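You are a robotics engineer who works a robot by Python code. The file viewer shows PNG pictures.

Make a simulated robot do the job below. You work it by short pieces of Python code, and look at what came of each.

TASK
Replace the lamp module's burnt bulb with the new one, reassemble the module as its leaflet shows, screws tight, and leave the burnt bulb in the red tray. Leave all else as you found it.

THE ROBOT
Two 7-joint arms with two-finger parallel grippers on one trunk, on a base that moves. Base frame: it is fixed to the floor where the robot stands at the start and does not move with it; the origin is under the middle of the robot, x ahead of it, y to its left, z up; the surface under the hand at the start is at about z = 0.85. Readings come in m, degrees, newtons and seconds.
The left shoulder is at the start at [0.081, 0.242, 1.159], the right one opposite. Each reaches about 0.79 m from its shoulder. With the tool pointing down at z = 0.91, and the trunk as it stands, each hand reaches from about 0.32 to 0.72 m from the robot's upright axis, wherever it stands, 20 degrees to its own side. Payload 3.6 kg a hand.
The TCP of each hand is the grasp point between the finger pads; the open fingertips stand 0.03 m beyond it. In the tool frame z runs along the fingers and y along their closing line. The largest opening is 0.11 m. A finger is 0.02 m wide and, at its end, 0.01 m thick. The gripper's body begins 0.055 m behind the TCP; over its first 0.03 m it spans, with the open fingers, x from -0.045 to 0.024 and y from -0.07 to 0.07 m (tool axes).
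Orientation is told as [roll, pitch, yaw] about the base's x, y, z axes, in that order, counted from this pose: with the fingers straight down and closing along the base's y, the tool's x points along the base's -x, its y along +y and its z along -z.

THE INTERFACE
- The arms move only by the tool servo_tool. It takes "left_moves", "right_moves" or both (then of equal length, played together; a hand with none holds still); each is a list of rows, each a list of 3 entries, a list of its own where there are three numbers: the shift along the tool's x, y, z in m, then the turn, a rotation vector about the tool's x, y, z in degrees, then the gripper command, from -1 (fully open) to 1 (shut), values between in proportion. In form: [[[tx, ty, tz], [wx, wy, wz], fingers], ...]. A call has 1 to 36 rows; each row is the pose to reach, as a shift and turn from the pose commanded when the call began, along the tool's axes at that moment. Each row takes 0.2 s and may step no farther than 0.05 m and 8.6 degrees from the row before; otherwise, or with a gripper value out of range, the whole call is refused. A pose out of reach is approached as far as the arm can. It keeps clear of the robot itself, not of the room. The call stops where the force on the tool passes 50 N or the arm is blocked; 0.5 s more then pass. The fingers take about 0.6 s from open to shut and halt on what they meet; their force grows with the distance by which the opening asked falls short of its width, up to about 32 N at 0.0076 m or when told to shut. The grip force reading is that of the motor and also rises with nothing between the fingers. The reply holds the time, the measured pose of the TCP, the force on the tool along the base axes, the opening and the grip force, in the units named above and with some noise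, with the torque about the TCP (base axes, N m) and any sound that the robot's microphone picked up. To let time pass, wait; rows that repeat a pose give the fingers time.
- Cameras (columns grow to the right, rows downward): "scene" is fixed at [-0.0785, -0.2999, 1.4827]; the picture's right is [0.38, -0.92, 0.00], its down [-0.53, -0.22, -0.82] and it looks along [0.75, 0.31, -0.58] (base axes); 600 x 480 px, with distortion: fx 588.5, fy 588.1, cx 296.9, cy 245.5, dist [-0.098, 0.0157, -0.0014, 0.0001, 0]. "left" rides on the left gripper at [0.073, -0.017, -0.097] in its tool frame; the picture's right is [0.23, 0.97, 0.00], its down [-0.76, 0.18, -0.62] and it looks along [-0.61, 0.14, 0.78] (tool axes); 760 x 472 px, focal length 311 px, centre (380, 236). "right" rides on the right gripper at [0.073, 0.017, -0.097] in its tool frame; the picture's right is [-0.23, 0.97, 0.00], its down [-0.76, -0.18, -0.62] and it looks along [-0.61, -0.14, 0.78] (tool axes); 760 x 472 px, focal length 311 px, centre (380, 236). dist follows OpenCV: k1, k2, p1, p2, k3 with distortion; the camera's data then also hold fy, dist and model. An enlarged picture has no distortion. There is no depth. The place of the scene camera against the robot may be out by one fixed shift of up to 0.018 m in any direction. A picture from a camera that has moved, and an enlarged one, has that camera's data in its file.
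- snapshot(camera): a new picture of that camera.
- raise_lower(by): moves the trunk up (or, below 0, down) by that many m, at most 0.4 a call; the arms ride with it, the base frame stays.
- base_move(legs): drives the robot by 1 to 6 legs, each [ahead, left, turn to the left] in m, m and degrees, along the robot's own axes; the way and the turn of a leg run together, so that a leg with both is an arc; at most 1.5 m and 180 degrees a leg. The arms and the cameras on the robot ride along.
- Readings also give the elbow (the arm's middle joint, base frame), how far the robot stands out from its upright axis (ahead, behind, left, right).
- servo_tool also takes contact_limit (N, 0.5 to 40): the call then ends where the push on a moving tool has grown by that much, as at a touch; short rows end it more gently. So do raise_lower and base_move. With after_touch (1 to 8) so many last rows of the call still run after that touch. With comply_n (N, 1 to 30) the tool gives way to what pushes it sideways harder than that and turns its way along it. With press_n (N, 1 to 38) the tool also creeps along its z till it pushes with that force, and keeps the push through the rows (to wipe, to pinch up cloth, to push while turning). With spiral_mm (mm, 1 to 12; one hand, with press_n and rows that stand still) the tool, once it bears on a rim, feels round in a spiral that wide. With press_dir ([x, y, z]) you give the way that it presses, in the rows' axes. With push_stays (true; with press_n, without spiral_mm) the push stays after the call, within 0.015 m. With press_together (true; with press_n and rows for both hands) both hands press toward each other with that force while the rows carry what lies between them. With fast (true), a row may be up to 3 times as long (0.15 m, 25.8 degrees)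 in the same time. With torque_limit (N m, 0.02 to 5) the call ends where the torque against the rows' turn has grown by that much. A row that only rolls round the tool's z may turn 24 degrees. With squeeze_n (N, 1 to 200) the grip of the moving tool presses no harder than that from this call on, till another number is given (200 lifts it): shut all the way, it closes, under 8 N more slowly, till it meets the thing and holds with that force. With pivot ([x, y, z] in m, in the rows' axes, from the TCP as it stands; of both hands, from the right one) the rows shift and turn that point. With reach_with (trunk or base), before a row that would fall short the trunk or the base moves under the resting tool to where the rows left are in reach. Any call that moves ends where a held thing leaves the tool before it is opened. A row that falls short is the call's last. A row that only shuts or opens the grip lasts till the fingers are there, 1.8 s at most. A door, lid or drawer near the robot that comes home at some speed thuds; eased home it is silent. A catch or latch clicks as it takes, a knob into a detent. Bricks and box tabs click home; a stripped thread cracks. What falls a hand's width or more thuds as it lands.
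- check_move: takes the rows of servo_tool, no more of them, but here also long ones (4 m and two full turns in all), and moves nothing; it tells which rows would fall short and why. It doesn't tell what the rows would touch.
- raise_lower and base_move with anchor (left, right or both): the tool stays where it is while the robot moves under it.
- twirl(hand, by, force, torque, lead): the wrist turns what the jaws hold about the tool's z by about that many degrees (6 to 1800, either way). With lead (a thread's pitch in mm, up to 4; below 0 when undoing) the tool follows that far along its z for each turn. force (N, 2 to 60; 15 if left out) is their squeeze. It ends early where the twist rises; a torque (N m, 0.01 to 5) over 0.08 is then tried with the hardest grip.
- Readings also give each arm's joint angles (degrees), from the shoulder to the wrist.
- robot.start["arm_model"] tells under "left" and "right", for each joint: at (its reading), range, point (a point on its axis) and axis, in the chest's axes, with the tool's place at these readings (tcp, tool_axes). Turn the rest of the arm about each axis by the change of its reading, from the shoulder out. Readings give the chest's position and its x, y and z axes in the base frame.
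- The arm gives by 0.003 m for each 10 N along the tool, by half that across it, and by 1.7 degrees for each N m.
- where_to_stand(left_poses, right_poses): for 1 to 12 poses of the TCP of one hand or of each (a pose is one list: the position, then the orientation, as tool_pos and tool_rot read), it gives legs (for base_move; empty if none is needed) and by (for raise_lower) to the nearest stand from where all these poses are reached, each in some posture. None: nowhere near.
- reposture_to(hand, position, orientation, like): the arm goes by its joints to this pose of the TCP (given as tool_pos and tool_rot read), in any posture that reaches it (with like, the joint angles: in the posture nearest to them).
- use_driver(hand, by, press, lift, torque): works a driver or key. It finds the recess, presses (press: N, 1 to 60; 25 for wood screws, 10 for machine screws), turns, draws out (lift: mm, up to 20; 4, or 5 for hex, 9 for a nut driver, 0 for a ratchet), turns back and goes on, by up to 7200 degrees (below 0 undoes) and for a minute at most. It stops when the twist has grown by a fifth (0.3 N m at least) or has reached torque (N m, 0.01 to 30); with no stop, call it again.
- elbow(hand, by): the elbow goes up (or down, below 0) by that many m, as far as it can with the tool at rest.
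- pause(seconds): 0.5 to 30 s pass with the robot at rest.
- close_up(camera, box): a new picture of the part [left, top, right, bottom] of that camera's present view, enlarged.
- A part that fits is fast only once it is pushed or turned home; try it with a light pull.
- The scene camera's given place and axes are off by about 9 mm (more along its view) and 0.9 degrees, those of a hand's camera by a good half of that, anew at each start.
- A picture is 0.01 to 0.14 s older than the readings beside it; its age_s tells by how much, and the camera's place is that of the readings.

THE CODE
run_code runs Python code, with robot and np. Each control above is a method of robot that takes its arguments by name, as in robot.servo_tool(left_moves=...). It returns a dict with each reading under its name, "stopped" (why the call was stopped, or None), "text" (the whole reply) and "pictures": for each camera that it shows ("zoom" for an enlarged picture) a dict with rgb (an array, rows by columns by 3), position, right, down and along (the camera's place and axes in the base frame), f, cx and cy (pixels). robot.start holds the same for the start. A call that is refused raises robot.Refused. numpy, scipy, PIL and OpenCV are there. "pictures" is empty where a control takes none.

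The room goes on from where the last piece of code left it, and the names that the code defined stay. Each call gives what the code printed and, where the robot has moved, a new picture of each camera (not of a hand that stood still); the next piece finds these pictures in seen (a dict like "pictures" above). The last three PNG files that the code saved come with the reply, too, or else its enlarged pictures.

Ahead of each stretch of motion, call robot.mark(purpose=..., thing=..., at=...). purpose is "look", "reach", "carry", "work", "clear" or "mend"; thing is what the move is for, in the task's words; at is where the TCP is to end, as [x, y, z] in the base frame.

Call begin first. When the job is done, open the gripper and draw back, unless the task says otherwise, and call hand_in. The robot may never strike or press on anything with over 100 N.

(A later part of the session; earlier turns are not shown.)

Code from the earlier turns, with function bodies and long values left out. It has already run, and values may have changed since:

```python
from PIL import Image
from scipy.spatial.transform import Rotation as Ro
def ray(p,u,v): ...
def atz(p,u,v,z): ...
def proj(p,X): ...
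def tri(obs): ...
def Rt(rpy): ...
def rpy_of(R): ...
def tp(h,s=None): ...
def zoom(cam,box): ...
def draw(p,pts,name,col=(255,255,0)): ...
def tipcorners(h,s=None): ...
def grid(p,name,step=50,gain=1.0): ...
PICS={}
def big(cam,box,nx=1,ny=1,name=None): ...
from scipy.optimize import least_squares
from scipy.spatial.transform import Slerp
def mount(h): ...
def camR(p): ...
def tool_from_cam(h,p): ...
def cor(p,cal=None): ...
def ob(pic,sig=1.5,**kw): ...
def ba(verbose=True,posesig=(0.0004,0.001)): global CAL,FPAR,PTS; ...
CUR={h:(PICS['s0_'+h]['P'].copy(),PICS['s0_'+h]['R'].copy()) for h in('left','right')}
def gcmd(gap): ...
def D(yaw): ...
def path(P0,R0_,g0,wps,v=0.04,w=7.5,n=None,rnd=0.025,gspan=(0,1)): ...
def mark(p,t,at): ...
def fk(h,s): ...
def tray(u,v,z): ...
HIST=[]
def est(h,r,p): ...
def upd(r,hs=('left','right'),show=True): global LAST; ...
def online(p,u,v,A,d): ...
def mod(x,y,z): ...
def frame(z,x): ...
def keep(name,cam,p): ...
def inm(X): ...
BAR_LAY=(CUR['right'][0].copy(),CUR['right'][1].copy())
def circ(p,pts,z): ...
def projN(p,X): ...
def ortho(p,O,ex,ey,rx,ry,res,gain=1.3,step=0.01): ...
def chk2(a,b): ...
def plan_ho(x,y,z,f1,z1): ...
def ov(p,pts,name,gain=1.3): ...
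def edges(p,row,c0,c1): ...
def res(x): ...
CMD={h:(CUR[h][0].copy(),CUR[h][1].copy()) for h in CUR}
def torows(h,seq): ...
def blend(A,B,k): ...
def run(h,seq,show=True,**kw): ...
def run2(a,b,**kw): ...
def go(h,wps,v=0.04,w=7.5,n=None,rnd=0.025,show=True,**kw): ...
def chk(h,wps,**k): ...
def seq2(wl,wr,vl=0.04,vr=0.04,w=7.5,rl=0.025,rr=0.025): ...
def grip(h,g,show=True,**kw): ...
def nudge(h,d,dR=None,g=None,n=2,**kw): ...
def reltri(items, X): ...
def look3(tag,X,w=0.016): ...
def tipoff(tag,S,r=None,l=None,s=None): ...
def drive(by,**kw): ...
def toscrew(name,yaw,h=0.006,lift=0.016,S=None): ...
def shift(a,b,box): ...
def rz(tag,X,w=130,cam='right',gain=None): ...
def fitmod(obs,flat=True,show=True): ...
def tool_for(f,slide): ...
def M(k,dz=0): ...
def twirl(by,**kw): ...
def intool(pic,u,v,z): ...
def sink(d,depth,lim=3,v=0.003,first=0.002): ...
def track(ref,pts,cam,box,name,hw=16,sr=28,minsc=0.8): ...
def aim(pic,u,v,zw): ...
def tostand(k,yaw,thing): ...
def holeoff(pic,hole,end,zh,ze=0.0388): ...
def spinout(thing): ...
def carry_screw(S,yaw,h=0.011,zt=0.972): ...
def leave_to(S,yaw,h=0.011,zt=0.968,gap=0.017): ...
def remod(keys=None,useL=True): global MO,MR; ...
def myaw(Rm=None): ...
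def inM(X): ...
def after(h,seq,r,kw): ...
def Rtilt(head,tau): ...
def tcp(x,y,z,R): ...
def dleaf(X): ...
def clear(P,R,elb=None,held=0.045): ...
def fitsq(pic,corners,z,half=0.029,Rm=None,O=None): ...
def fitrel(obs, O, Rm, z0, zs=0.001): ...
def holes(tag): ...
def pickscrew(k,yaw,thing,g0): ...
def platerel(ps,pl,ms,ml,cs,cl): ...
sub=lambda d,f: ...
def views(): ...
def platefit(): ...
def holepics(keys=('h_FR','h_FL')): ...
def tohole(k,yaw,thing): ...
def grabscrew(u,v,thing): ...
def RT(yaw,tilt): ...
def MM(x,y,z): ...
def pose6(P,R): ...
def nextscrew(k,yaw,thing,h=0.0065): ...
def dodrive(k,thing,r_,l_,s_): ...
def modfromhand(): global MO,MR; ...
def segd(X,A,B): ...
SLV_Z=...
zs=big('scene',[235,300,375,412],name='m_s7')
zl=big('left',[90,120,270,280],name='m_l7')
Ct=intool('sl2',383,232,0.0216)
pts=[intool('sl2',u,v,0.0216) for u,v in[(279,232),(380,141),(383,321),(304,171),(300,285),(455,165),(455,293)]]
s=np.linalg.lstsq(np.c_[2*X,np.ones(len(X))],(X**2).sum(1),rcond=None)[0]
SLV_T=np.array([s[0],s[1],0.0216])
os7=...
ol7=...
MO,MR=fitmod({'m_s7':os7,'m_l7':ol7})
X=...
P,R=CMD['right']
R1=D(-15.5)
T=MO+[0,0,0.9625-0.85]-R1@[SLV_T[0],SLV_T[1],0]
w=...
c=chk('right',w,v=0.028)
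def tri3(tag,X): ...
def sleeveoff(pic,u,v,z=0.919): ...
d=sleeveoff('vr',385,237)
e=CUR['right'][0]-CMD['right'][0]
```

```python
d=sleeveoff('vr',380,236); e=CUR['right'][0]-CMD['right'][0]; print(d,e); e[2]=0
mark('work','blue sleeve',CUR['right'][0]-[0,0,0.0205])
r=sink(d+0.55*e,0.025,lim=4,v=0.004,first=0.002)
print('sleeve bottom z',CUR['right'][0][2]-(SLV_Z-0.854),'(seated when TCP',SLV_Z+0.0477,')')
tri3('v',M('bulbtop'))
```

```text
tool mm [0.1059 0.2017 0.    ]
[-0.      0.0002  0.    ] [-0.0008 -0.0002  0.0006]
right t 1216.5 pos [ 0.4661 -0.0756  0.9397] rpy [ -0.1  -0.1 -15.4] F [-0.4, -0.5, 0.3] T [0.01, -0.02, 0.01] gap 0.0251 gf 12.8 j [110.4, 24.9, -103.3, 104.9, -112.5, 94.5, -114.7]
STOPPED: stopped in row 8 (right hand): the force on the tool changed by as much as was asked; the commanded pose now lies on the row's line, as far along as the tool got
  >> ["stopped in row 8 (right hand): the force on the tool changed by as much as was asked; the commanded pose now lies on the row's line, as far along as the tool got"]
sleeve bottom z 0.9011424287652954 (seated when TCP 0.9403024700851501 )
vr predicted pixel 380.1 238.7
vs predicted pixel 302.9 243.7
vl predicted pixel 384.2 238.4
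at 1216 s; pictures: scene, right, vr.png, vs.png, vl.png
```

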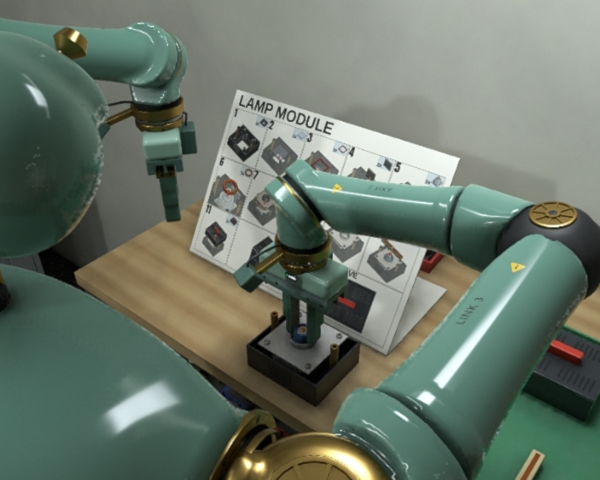

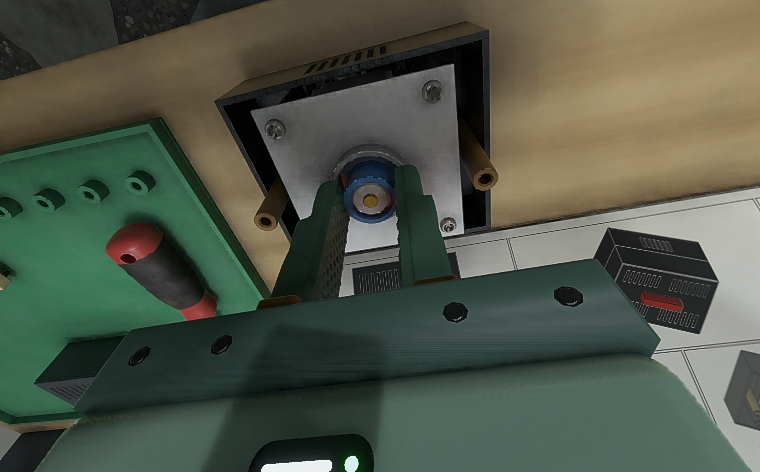

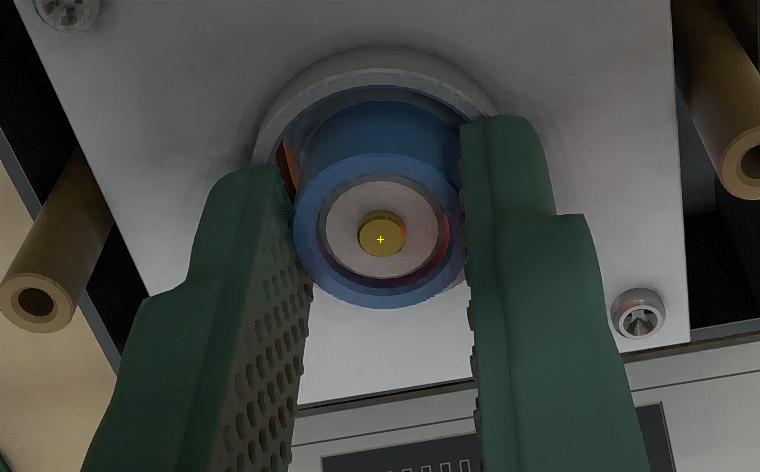

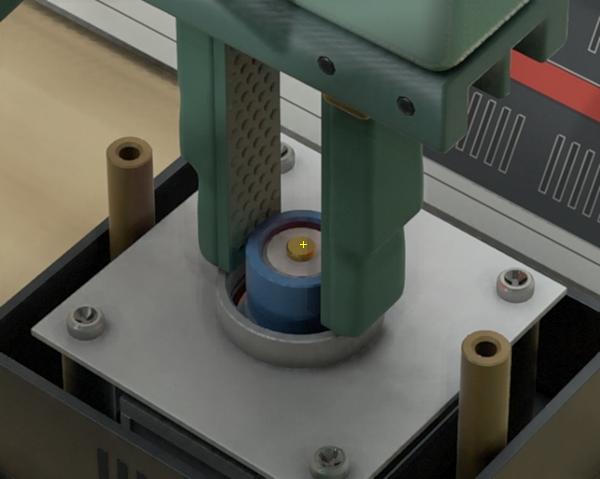

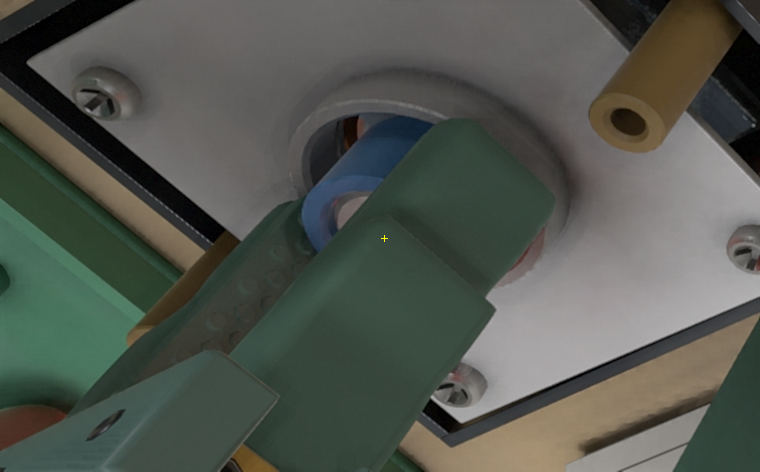

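```python
print(BAR_LAY)
for r_,c_ in HIST:
    if 28<r_.get('time',0)<42 and 'right_joint angles' in r_: print(r_['time'],c_['right'][0].round(4),rpy_of(c_['right'][1]).round(1),r_['right_finger_gap'],r_['right_grip_force'],r_['right_ft_force'],r_['right_joint angles'][-1])
mark('clear','blue sleeve',CUR['right'][0]+[0,0,0.03]); grip('right',gcmd(0.036),squeeze_n=200)
P,R=CMD['right']; T=BAR_LAY[0]+[0,0,0.024]; R1=D(-17.2)
w=[(P+[0,0,0.035],None,None),(np.array([*(0.3*P+0.7*T)[:2],0.97]),R1,None),(T,R1,gcmd(0.034))]
c=chk('right',w,v=0.033); print(c)
if c.startswith('every'):
    mark('reach','contact bar',BAR_LAY[0]); go('right',w,v=0.033,rnd=0.02)
    z=big('right',[230,0,530,186],name='b1'); z=big('right',[230,130,530,316],name='b2'); z=big('scene',[470,400,570,480],name='b3')
```

```text
(array([ 0.3659, -0.3903,  0.8974]), array([[-0.9551,  0.2964, -0.0007],
       [ 0.2964,  0.9551,  0.0013],
       [ 0.001 ,  0.001 , -1.    ]]))
30.7 [ 0.4638 -0.0737  0.979 ] [  -0.2   -0.2 -105.6] 0.0325 0.1 [-0.5, -0.5, 0.4] -41.8
32.0 [ 0.4655 -0.0775  0.9551] [   0.1    0.2 -105.6] 0.0259 0.0 [0.0, -0.2, 0.0] -40.9
32.7 [ 0.4654 -0.0774  0.9542] [  -0.     0.2 -105.5] 0.0148 31.9 [-1.6, -0.9, 1.0] -41.0
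34.4 [ 0.4665 -0.0797  0.9706] [   0.1    0.2 -105.6] 0.0148 31.7 [-0.1, -0.4, -0.8] -41.6
37.8 [ 0.3661 -0.3903  0.9051] [  0.    0.1 -17.2] 0.0148 32.0 [-0.4, -0.1, 0.0] -152.0
39.4 [ 0.3659 -0.3903  0.8974] [  0.1   0.1 -17.2] 0.0148 32.0 [1.4, -0.6, 0.1] -151.1
39.9 [ 0.3654 -0.3908  0.896 ] [  0.    0.1 -17.2] 0.0338 0.1 [-0.3, 0.5, 0.0] -151.2
right t 1217.2 pos [ 0.4665 -0.0756  0.9401] rpy [ -0.   -0.1 -15.4] F [0.6, -0.8, -0.2] T [-0.04, 0.02, -0.02] gap 0.0362 gf 0.0 j [110.3, 24.9, -103.3, 104.8, -112.4, 94.5, -114.8]
every row is in reach
right t 1220.2 pos [ 0.3662 -0.3919  0.9206] rpy [ -0.2  -0.  -17.1] F [0.5, -0.8, -0.2] T [0.0, -0.01, 0.0] gap 0.0348 gf 0.1 j [120.7, 87.8, -116.6, 127.7, -125.3, 101.8, -154.7]
   err mm right [ 0.2 -1.7 -0.9]
at 1220 s; pictures: scene, right, 1434_zoom.png, 1435_zoom.png, 1436_zoom.png
```

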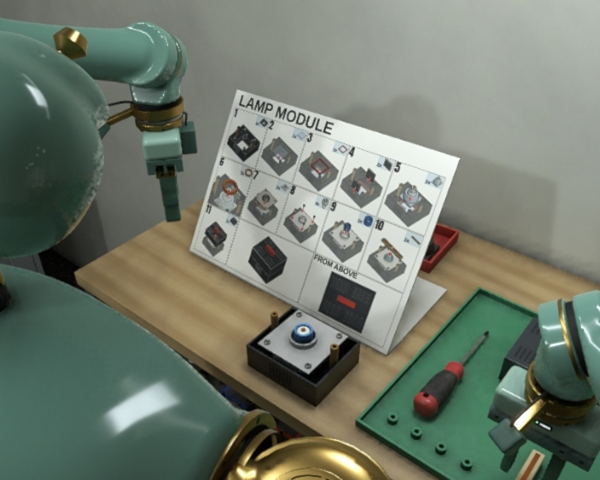

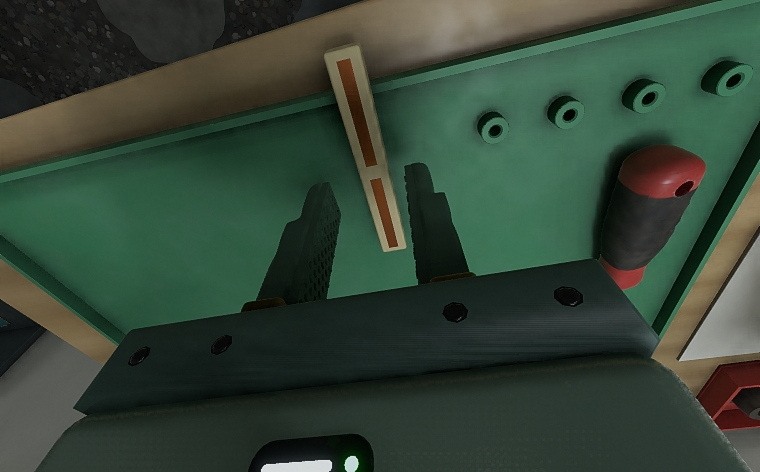

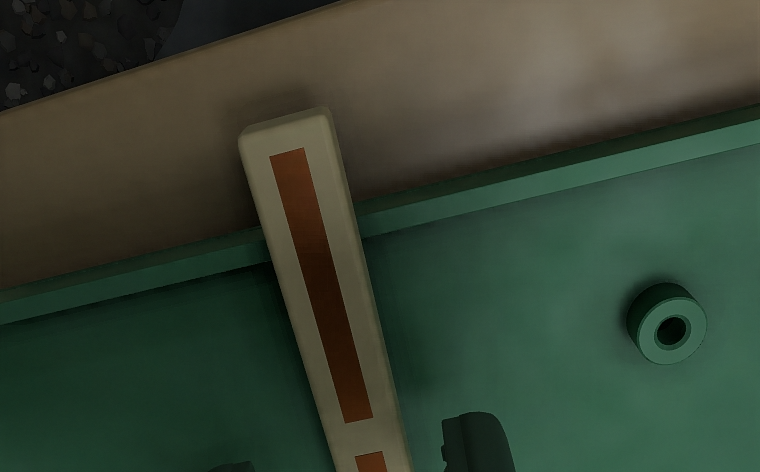

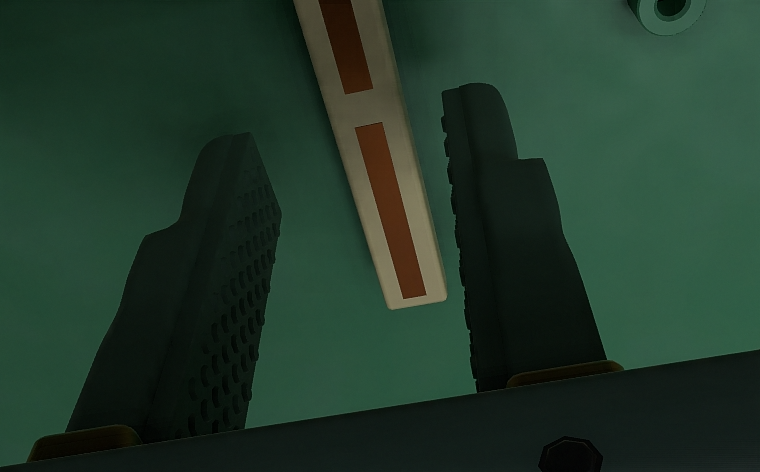

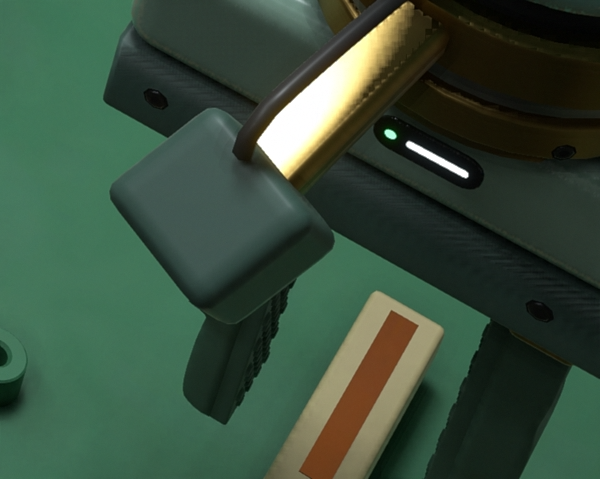

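```python
print([k for k in PICS if k.startswith(('p7','p8','p9','p10','p11'))]); p=PICS['p9_r']; print(p['P'],rpy_of(p['R']))
Image.fromarray(p['rgb']).resize((1520,944),Image.LANCZOS).save('a.png')
print({k:v for k,v in PTS.items() if 'bar' in k.lower()})
X,e=tri([(cor(PICS['b2']),426,295),(cor(PICS['b3']),391,310)]); print(X,e)
X,e=tri([(cor(PICS['b2']),403,299),(cor(PICS['b3']),418,324)]); print(X,e)
X,e=tri([(cor(PICS['b2']),382,122),(cor(PICS['b3']),300,472)]); print(X,e)
```

```text
['p7_r', 'p7_s', 'p8_l', 'p8_r', 'p9_r', 'p10_l', 'p10_s_mod', 'p11_r', 'p11_l', 'p11_s_mod', 'p11_r_st', 'p11_s_st', 'p11_r_drv', 'p11_r_red']
[ 0.4654 -0.0774  0.9542] [  -0.038     0.2123 -105.5263]
{}
[ 0.4162 -0.4032  0.8736] [0.0006356206323064714, 0.0006356206323064384]
[ 0.4146 -0.4087  0.8738] [0.0005183603250950927, 0.0005183603250951951]
[ 0.372  -0.3898  0.8694] [0.00045436867838000036, 0.00045436867837995624]
at 1220 s; pictures: a.png
```

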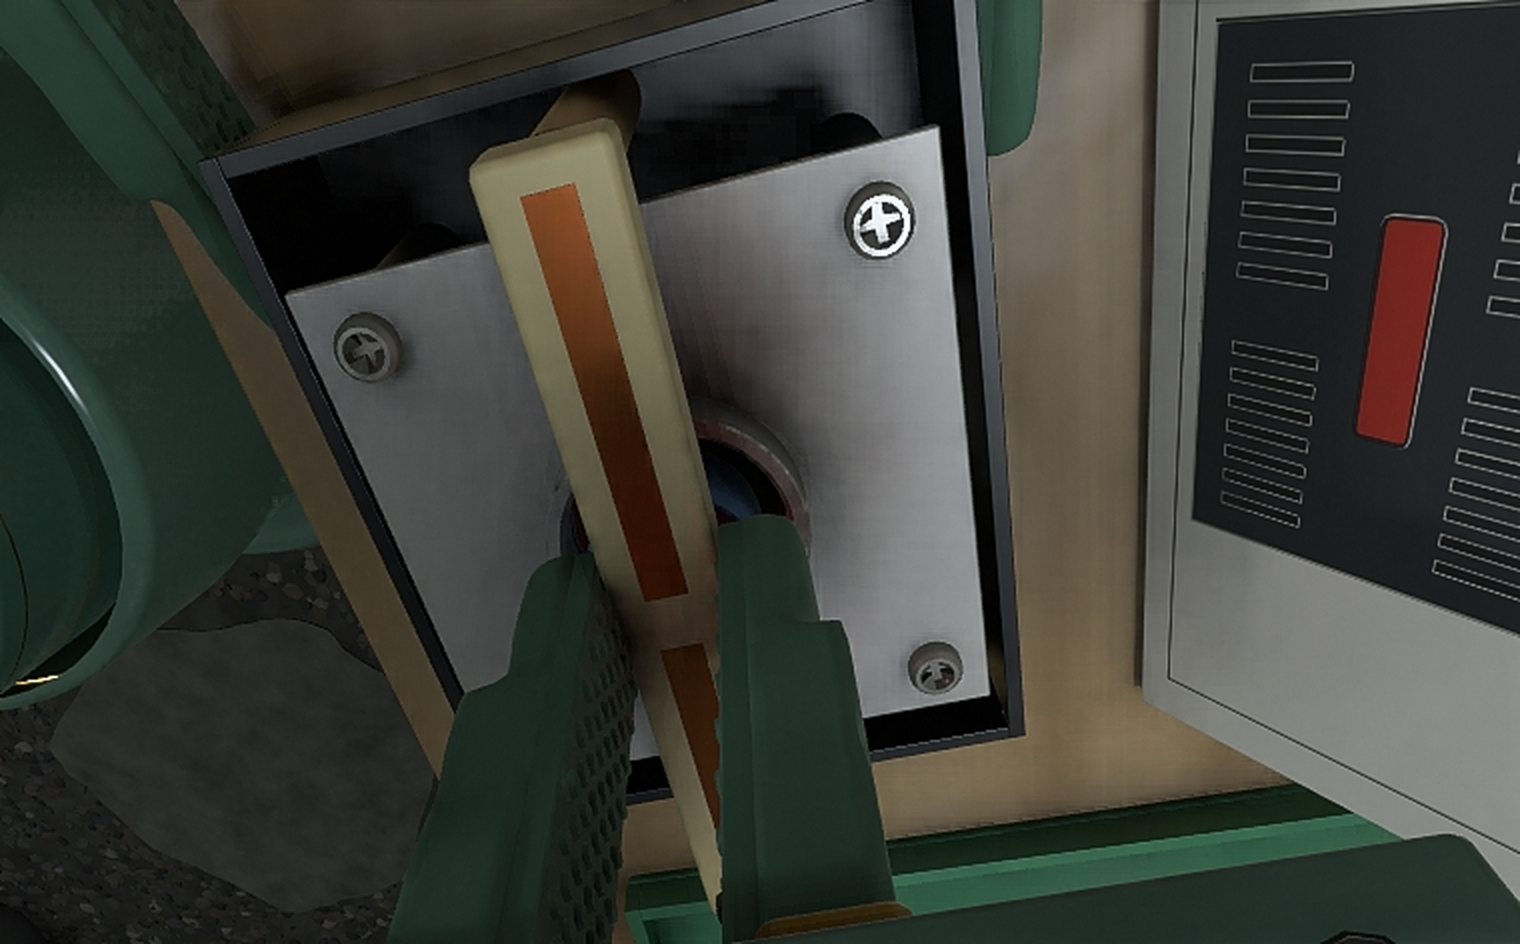

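```python
q=cor(PICS['p9_r']); px={'no1':(521,197),'no2':(575,184),'ni1':(646,601),'ni2':(687,593),'fi1':(662,651),'fi2':(703,643)}
scr={'FL':(364,352),'BL':(880,224),'BR':(936,675)}
PICS['p9x']=PICS['p9_r']
O9,R9=fitmod({'p9x':{'s_'+k:((u-0.5)/2,(v-0.5)/2) for k,(u,v) in scr.items()}})
for z in(0.927,0.928,0.929,0.930,0.931):
    print(z,{k:(R9.T@(atz(q,(u-0.5)/2,(v-0.5)/2,z)-O9)*1e3).round(1)[:2].tolist() for k,(u,v) in px.items()})
```

```text
module [ 0.0002 -0.0004  0.85  ] turn [0.   0.   0.15] rms mm 0.05
0.927 {'no1': [-3.5, 53.2], 'no2': [2.6, 53.1], 'ni1': [-3.4, 2.1], 'ni2': [2.3, 2.0], 'fi1': [-3.3, -6.2], 'fi2': [2.6, -6.2]}
0.928 {'no1': [-3.3, 53.4], 'no2': [2.7, 53.3], 'ni1': [-3.2, 2.6], 'ni2': [2.5, 2.6], 'fi1': [-3.1, -5.6], 'fi2': [2.8, -5.6]}
0.929 {'no1': [-3.1, 53.5], 'no2': [2.9, 53.4], 'ni1': [-3.0, 3.2], 'ni2': [2.6, 3.1], 'fi1': [-2.9, -5.0], 'fi2': [2.9, -5.0]}
0.93 {'no1': [-2.9, 53.7], 'no2': [3.0, 53.6], 'ni1': [-2.8, 3.7], 'ni2': [2.8, 3.7], 'fi1': [-2.7, -4.4], 'fi2': [3.1, -4.4]}
0.931 {'no1': [-2.7, 53.9], 'no2': [3.2, 53.7], 'ni1': [-2.6, 4.3], 'ni2': [3.0, 4.2], 'fi1': [-2.5, -3.7], 'fi2': [3.2, -3.7]}
at 1220 s; pictures: none, as the robot has not moved
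```

```python
BM={'no1':[0.0537,-0.0029,0],'no2':[0.0537,0.0029,0],'ni1':[0.004,-0.0029,0],'ni2':[0.004,0.0029,0],'fi1':[-0.004,-0.0029,0],'fi2':[-0.004,0.0029,0],'fo1':[-0.0537,-0.0029,0],'fo2':[-0.0537,0.0029,0]}
def fitbar(obs,P0,R0,wroll=0.03):
    def pose(x): return P0+x[:3],R0@Ro.from_rotvec(x[3:]).as_matrix()
    def res(x):
        O,Rm=pose(x); r=[]
        for pic,d in obs.items():
            q=cor(PICS[pic])
            for k,p in d.items():
                X=O+Rm@BM[k]; r+=list((proj(q,X)-p)*((X-q['position'])@q['along'])/q['f']/(0.0001 if pic!='b3' else 0.0008))
        return np.array(r+[x[3]/wroll])
    s=least_squares(res,np.zeros(6),x_scale=0.001); O,Rm=pose(s.x); print('bar',O,rpy_of(Rm).round(2),'rms',np.sqrt((s.fun**2).mean()).round(2)); return O,Rm
ob={'b1':{'no1':(270,156),'no2':(304,148),'ni1':(345,423),'ni2':(373,417),'fi1':(355,457),'fi2':(382,452)},'b2':{'ni1':(346,94),'ni2':(373,88),'fi1':(355,127),'fi2':(382,122),'fo1':(403,299),'fo2':(426,295)}}
Ob,Rb=fitbar(ob,np.array([0.366,-0.39,0.87]),D(-17.2))
ob['b3']={'fo2':(391,310),'fo1':(418,324),'fi2':(300,472)}
Ob,Rb=fitbar(ob,np.array([0.366,-0.39,0.87]),D(-17.2))
for sx in(1,-1): print('pin end',Ob+Rb@[sx*0.0522,0,0.0188])
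```

```text
bar [ 0.3658 -0.3908  0.8734] [  0.23   0.96 -17.12] rms 0.63
bar [ 0.3658 -0.3908  0.8734] [  0.15   0.98 -17.12] rms 0.75
pin end [ 0.3156 -0.3753  0.8555]
pin end [ 0.4153 -0.406   0.8537]
at 1220 s; pictures: none, as the robot has not moved
```

```python
e=CUR['right'][0]-CMD['right'][0]; Rg=Rb@Ro.from_rotvec([-np.radians(rpy_of(Rb)[0])*0,0,0]).as_matrix(); Rg=RT(-17.12,0)@Ro.from_rotvec([0,np.radians(1.0),0]).as_matrix(); print(rpy_of(Rg))
T=Ob-0.0225*Rg[:,2]
go('right',[(T+[0,0,0.008],Rg,gcmd(0.026)),(T,Rg,gcmd(0.024))],v=0.008,rnd=0.004,contact_limit=5)
P,R=CUR['right']; off=R.T@(Ob-P); print('bar top in tool',off)
if abs(off[0])<0.003 and abs(off[1])<0.002 and 0.0195<off[2]<0.025:
    mark('work','contact bar',P); grip('right',1.0)
z=big('right',[230,40,530,226],name='b1'); z=big('right',[230,130,530,316],name='b2')
```

```text
[  0.     1.   -17.12]
right t 1222.0 pos [ 0.3679 -0.3898  0.8963] rpy [  0.    1.2 -17. ] F [-0.2, 0.1, 0.9] T [-0.01, -0.03, 0.0] gap 0.0236 gf 0.0 j [117.2, 86.3, -118.1, 126.1, -124.4, 96.6, -152.4]
   err mm right [1.7 1.1 0.5]
bar top in tool [ 0.0012 -0.0016  0.023 ]
right t 1222.6 pos [ 0.3668 -0.3908  0.8972] rpy [  0.3   0.8 -17.1] F [0.7, 0.4, -0.8] T [0.0, -0.01, -0.01] gap 0.0149 gf 32.5 j [117.3, 86.8, -118.0, 126.4, -124.5, 96.4, -152.5]
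at 1223 s; pictures: scene, right, 1444_zoom.png, 1445_zoom.png
```

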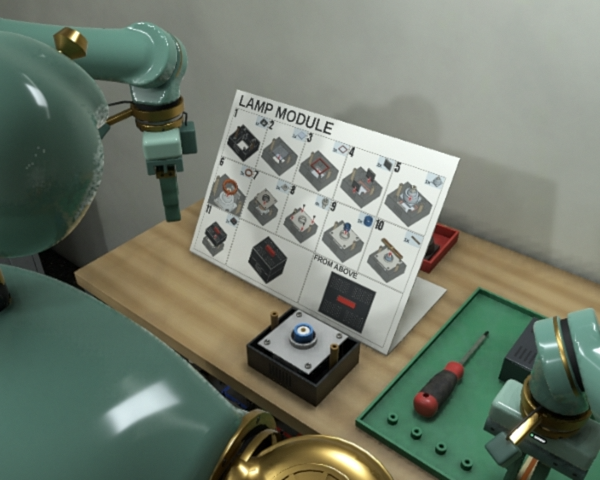

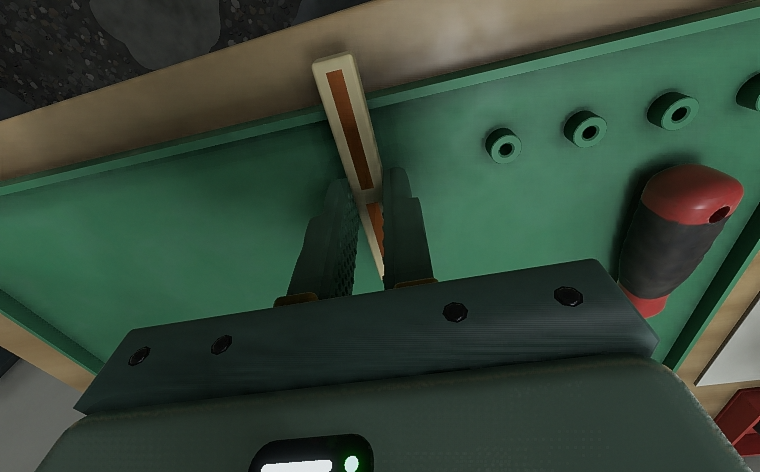

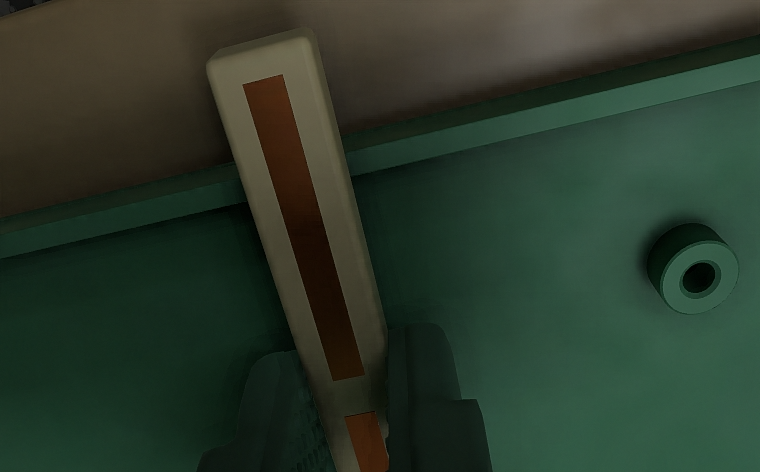

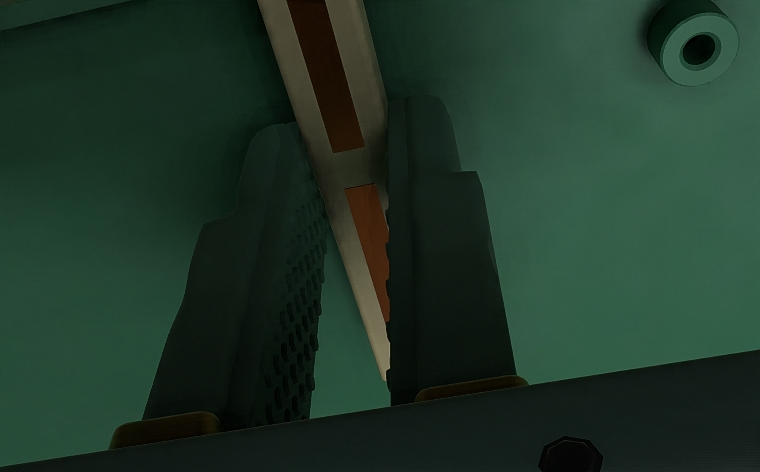

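```python
ob={'b1':{'no1':(243,84),'no2':(282,74),'ni1':(333,380),'ni2':(364,375),'fi1':(345,417),'fi2':(375,411)},'b2':{'ni1':(333,153),'ni2':(364,147),'fi1':(345,189),'fi2':(375,183)}}
Ob2,Rb2=fitbar(ob,Ob,Rb,wroll=0.005)
P,R=PICS['b1']['P'],PICS['b1']['R']; BT=(R.T@(Ob2-P),R.T@Rb2); print('in tool',BT[0],Ro.from_matrix(BT[1]).as_rotvec(degrees=True))
O9b,R9b=fitbar({'p9x':{k:((u-0.5)/2,(v-0.5)/2) for k,(u,v) in px.items()}},np.array([0.465,-0.077,0.9303]),D(-105.5),wroll=0.005)
P9,R9t=PICS['p9x']['P'],PICS['p9x']['R']; print('seated, in tool',R9t.T@(O9b-P9),Ro.from_matrix(R9t.T@R9b).as_rotvec(degrees=True),'in module',R9.T@(O9b-O9))
remod()
```

```text
bar [ 0.3653 -0.3903  0.8741] [  0.2    1.13 -17.12] rms 0.69
in tool [ 0.0013 -0.0001  0.0231] [0.0872 0.3055 0.0437]
bar [ 0.4652 -0.0773  0.9305] [   0.03   -0.2  -105.28] rms 0.73
seated, in tool [-0.     -0.0002  0.0237] [-0.0672 -0.4086 -0.2443] in module [ 0.0002 -0.      0.0805]
module [0.0012 0.0011 0.85  ] turn -0.09 n 16 res [0.  0.  0.  0.  0.  0.  0.  0.  0.2 0.  0.  0.  0.  0.  0.  0.1]
at 1223 s; pictures: 1447_zoom.png, 1448_zoom.png
```

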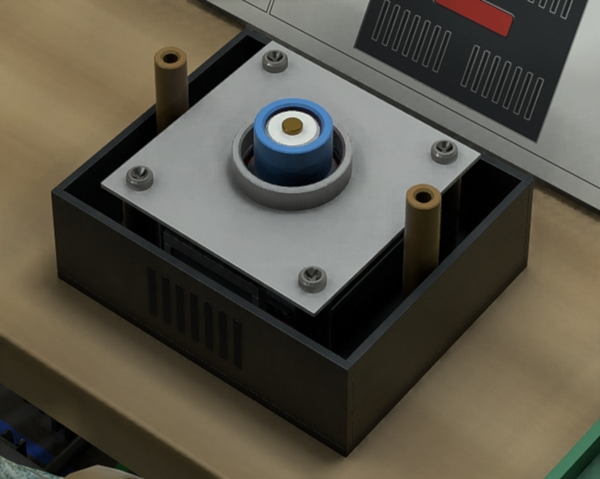

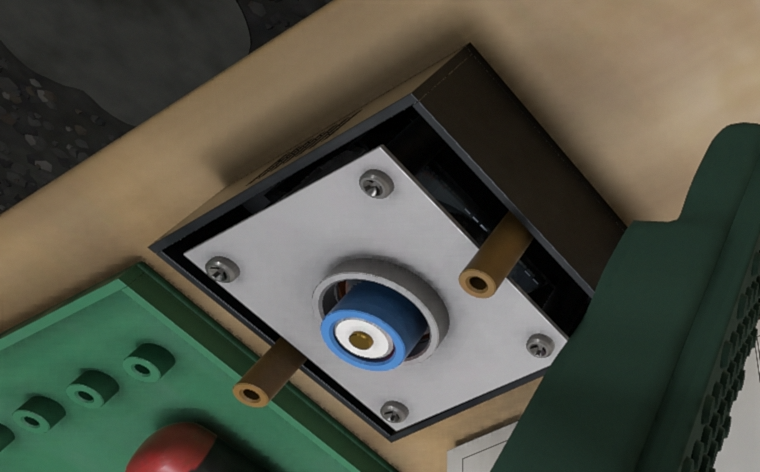

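```python
def barpose(h):
    Rbt=D(myaw()-90)@Ro.from_rotvec([0,np.radians(-0.1),0]).as_matrix(); Rt=Rbt@BT[1].T
    return MO+[0,0,0.0805+h]-Rt@BT[0],Rt
T,R1=barpose(0.0140); P,R=CMD['right']; s_=Slerp([0,1],Ro.from_matrix([R,R1]))
w=[(np.array([P[0],P[1],0.95]),s_(0.05).as_matrix(),None),(np.array([*(0.25*P+0.75*T)[:2],0.995]),s_(0.85).as_matrix(),None),(T+[0,0,0.018],R1,None),(T,R1,None)]
c=chk('right',w,v=0.028); print(c)
def barviews():
    z=big('right',[260,30,520,250],name='br'); Image.fromarray((255*(z['rgb']/255.)**0.7).astype(np.uint8)).save('a.png')
    z=big('scene',[255,290,355,370],name='bs'); Image.fromarray((255*(z['rgb']/255.)**0.7).astype(np.uint8)).resize((900,720),Image.LANCZOS).save('b.png')
    z=big('left',[110,170,250,280],name='bl'); Image.fromarray((255*(z['rgb']/255.)**0.7).astype(np.uint8)).save('c.png')
if c.startswith('every'):
    mark('carry','contact bar',barpose(0)[0]); go('right',w,v=0.028,rnd=0.02); barviews()
```

```text
every row is in reach
right t 1226.5 pos [ 0.4659 -0.0762  0.9672] rpy [   0.4   -0.4 -105.6] F [0.8, -0.4, -0.7] T [0.0, 0.02, 0.0] gap 0.0149 gf 32.3 j [111.0, 25.7, -97.7, 105.3, -114.5, 102.2, -27.6]
   err mm right [-0.3  0.9 -0.4]
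at 1226 s; pictures: scene, right, a.png, b.png, c.png
```

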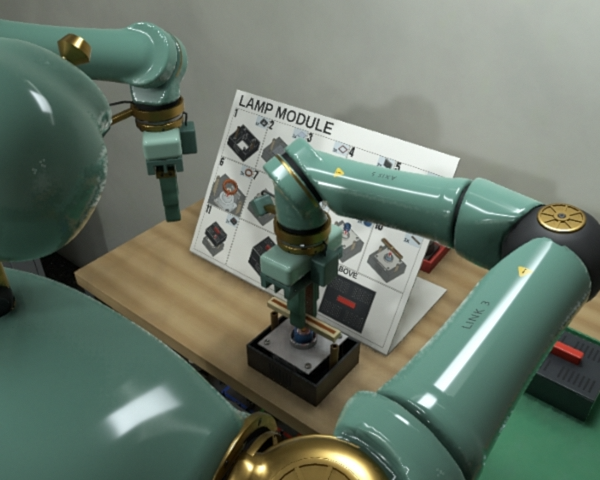

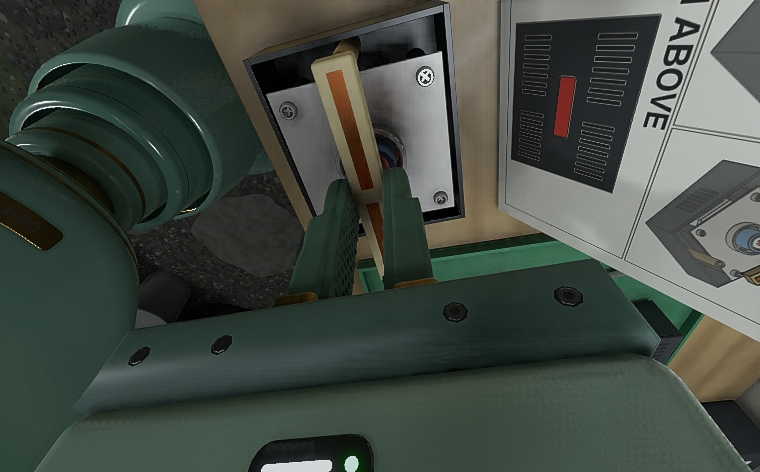

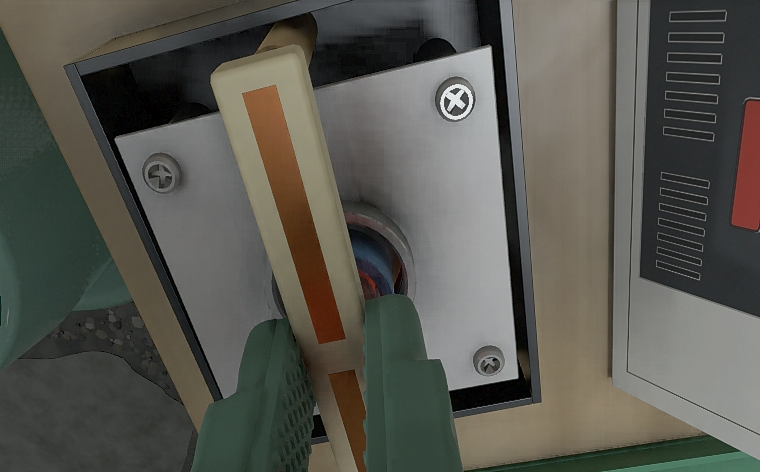

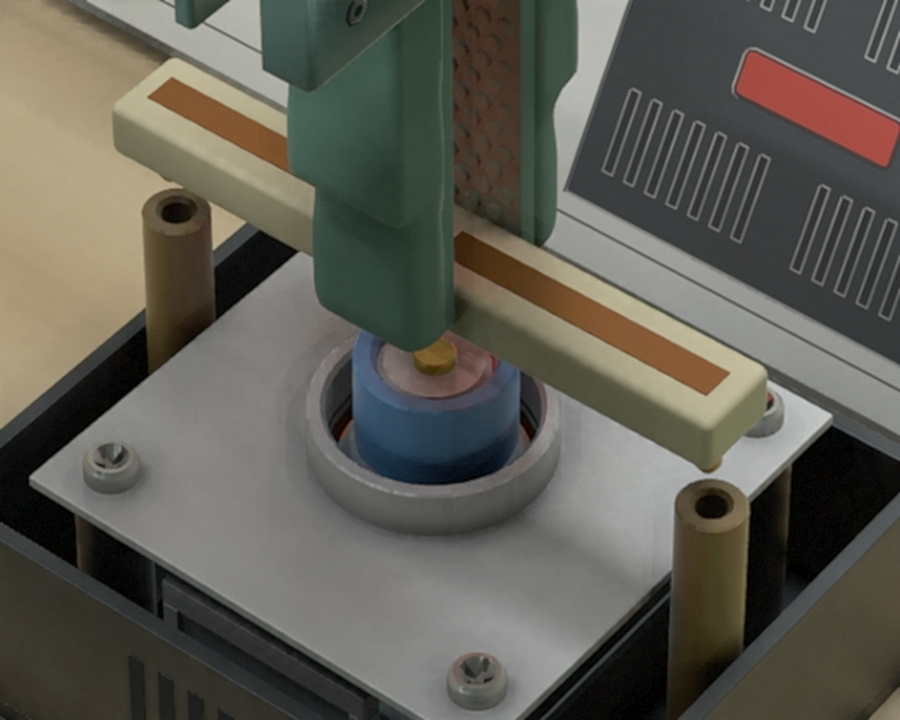

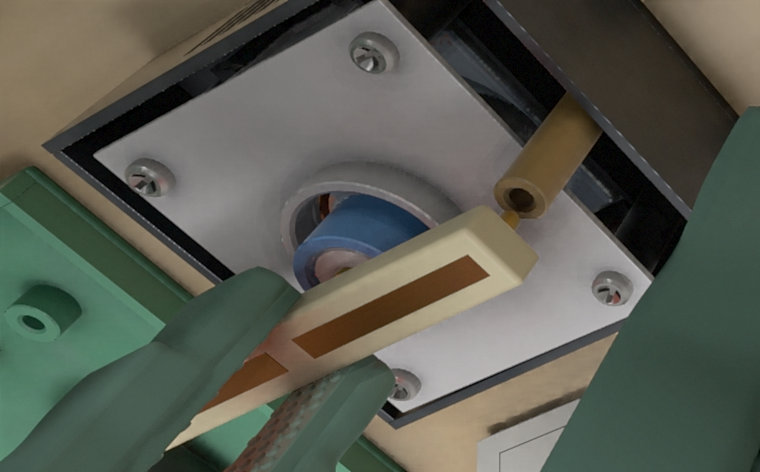

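```python
def barrel(scr,strips):
    Om,Rm_=fitmod({'br':{'s_'+k:v for k,v in scr.items()}})
    P,R=PICS['br']['P'],PICS['br']['R']
    Ob_,Rb_=fitbar({'br':strips},P+R@BT[0],R@BT[1],wroll=0.005); print('bar in tool',R.T@(Ob_-P))
    for nm,(O_,R_) in(('fit',(Ob_,Rb_)),('held',(P+R@BT[0],R@BT[1]))):
        print(nm,[ (Rm_.T@(O_+R_@[sx*0.0522,0,0.0188]-Om)*1e3-[0,sx*52.2,69.5]).round(2) for sx in(1,-1)])
    return Om,Rm_
Om,Rm_=barrel({'FL':(161,174),'BL':(456,101),'BR':(489,363)},{'no1':(242,93),'no2':(276,85),'ni1':(317,343),'ni2':(345,339),'fi1':(328,374),'fi2':(355,370)})
PL_=M('post_L'); PR_=M('post_R')
X,e=reltri([('bs',(177/1.5,209/1.5),(174/1.5,173/1.5)),('bl',(521,200),(513,216))],PL_); print('pinL',MR.T@(X-PL_)*1e3,e)
for h in(0.005,0.0055,0.006): print('pinR if h',h, MR.T@(atz(cor(PICS['bs']),710/1.5,464/1.5,0.9195+h)-atz(cor(PICS['bs']),712/1.5,503/1.5,0.9195))*1e3)
print(CUR['right'][0]-CMD['right'][0])
```

```text
module [0.0008 0.0009 0.85  ] turn [ 0.    0.   -0.08] rms mm 0.33
bar [ 0.4664 -0.0749  0.9446] [   0.41    1.88 -106.01] rms 1.49
bar in tool [ 0.0015 -0.0001  0.0225]
fit [array([0.55, 1.94, 8.06]), array([-0.22,  1.99,  4.64])]
held [array([0.17, 1.03, 5.75]), array([0.11, 1.03, 5.86])]
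pinL [0.4749 1.0641 6.4737] [0.00032605947835598125, 0.0003260594783560454]
pinR if h 0.005 [2.2977 2.1826 5.    ]
pinR if h 0.0055 [1.8847 1.9053 5.5   ]
pinR if h 0.006 [1.4716 1.6279 6.    ]
[-0.0002  0.0006 -0.0003]
at 1226 s; pictures: none, as the robot has not moved
```

```python
def jointbar(mods,bars):
    Ms={k:fitmod({k:v}) for k,v in mods.items()}
    R0=np.array([[0,1,0],[1,0,0],[0,0,-1.]])
    def res(x):
        r=[]
        for pic,d in bars.items():
            q=cor(PICS[pic]); Om,Rm=Ms[pic]
            for k,p in d.items():
                X=Om+Rm@(x[:3]+Ro.from_rotvec(x[3:]).apply(R0@BM[k])); r+=list((proj(q,X)-p)*((X-q['position'])@q['along'])/q['f']*1e3)
        return np.array(r+[x[4]*30])
    s=least_squares(res,[0,0,0.094,0,0,0],x_scale=0.001); x=s.x
    print('bar in module',(x[:3]*1e3).round(2),np.degrees(x[3:]).round(2),'rms',np.sqrt((s.fun**2).mean()).round(2))
    print('ends',[((x[:3]+Ro.from_rotvec(x[3:]).apply([0,sy*0.0522,-0.0188]))*1e3-[0,sy*52.2,69.5]).round(2) for sy in(1,-1)]); return x
s9=lambda u,v:((u+0.5)/1.5-0.5,(v+0.5)/1.5-0.5)
mods={'br':{'s_FL':(161,174),'s_BL':(456,101),'s_BR':(489,363),'r_FL':(65,66),'r_BR':(540,403)},
      'bs':{'post_L':s9(177,209),'post_R':s9(712,503),'bulbtop':s9(435,354),'s_FL':s9(110,456),'s_FR':s9(477,669)},
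      'bl':{'post_L':(521,200),'s_FL':(369,58),'s_FR':(143,182),'s_BL':(608,294),'r_FR':(42,146),'r_BR':(396,428)}}
bars={'br':{'no1':(242,93),'no2':(276,85),'ni1':(317,343),'ni2':(345,339),'fi1':(328,374),'fi2':(355,370)},
      'bs':{'no1':s9(148,96),'no2':s9(170,77),'fo1':s9(706,395),'fo2':s9(730,374)},
      'bl':{'no1':(470,255),'no2':(491,276),'ni1':(292,336),'ni2':(313,359)}}
x=jointbar(mods,bars)
```

```text
module [0.0008 0.0006 0.85  ] turn [ 0.    0.   -0.09] rms mm 0.4
module [0.0001 0.0007 0.85  ] turn [ 0.    0.   -0.08] rms mm 0.17
module [0.0015 0.0007 0.85  ] turn [0.   0.   0.01] rms mm 0.23
bar in module [ 0.01  1.27 94.15] [-0.09 -0.19 -0.18] rms 0.26
ends [array([0.24, 1.24, 5.77]), array([-0.09,  1.24,  5.94])]
at 1226 s; pictures: none, as the robot has not moved
```

```python
e=CUR['right'][0]-CMD['right'][0]; e[2]=0
d=MR@np.array([-0.00005,-0.0012,0])+0.5*e
ZSEAT=CUR['right'][0][2]-(0.09415-0.0805); print('seat TCP z',ZSEAT)
mark('work','contact bar',[*(CUR['right'][0]+d)[:2],ZSEAT])
r=sink(d,0.0165,lim=5,v=0.0025,first=0.002)
print('above seat mm',(CUR['right'][0][2]-ZSEAT)*1e3); barviews()
```

```text
seat TCP z 0.9535435860119787
right t 1228.6 pos [ 0.4657 -0.0775  0.9537] rpy [   0.1   -0.2 -105.6] F [-0.4, -1.0, 0.8] T [0.18, 0.13, 0.02] gap 0.0149 gf 31.8 j [109.4, 25.9, -98.3, 105.5, -115.4, 100.8, -26.9]
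STOPPED: stopped in row 8 (right hand): the force on the tool changed by as much as was asked; the commanded pose now lies on the row's line, as far along as the tool got
  >> ['heard: snap', "stopped in row 8 (right hand): the force on the tool changed by as much as was asked; the commanded pose now lies on the row's line, as far along as the tool got"]
above seat mm 0.19404888716745283
at 1229 s; pictures: scene, right, a.png, b.png, c.png
```

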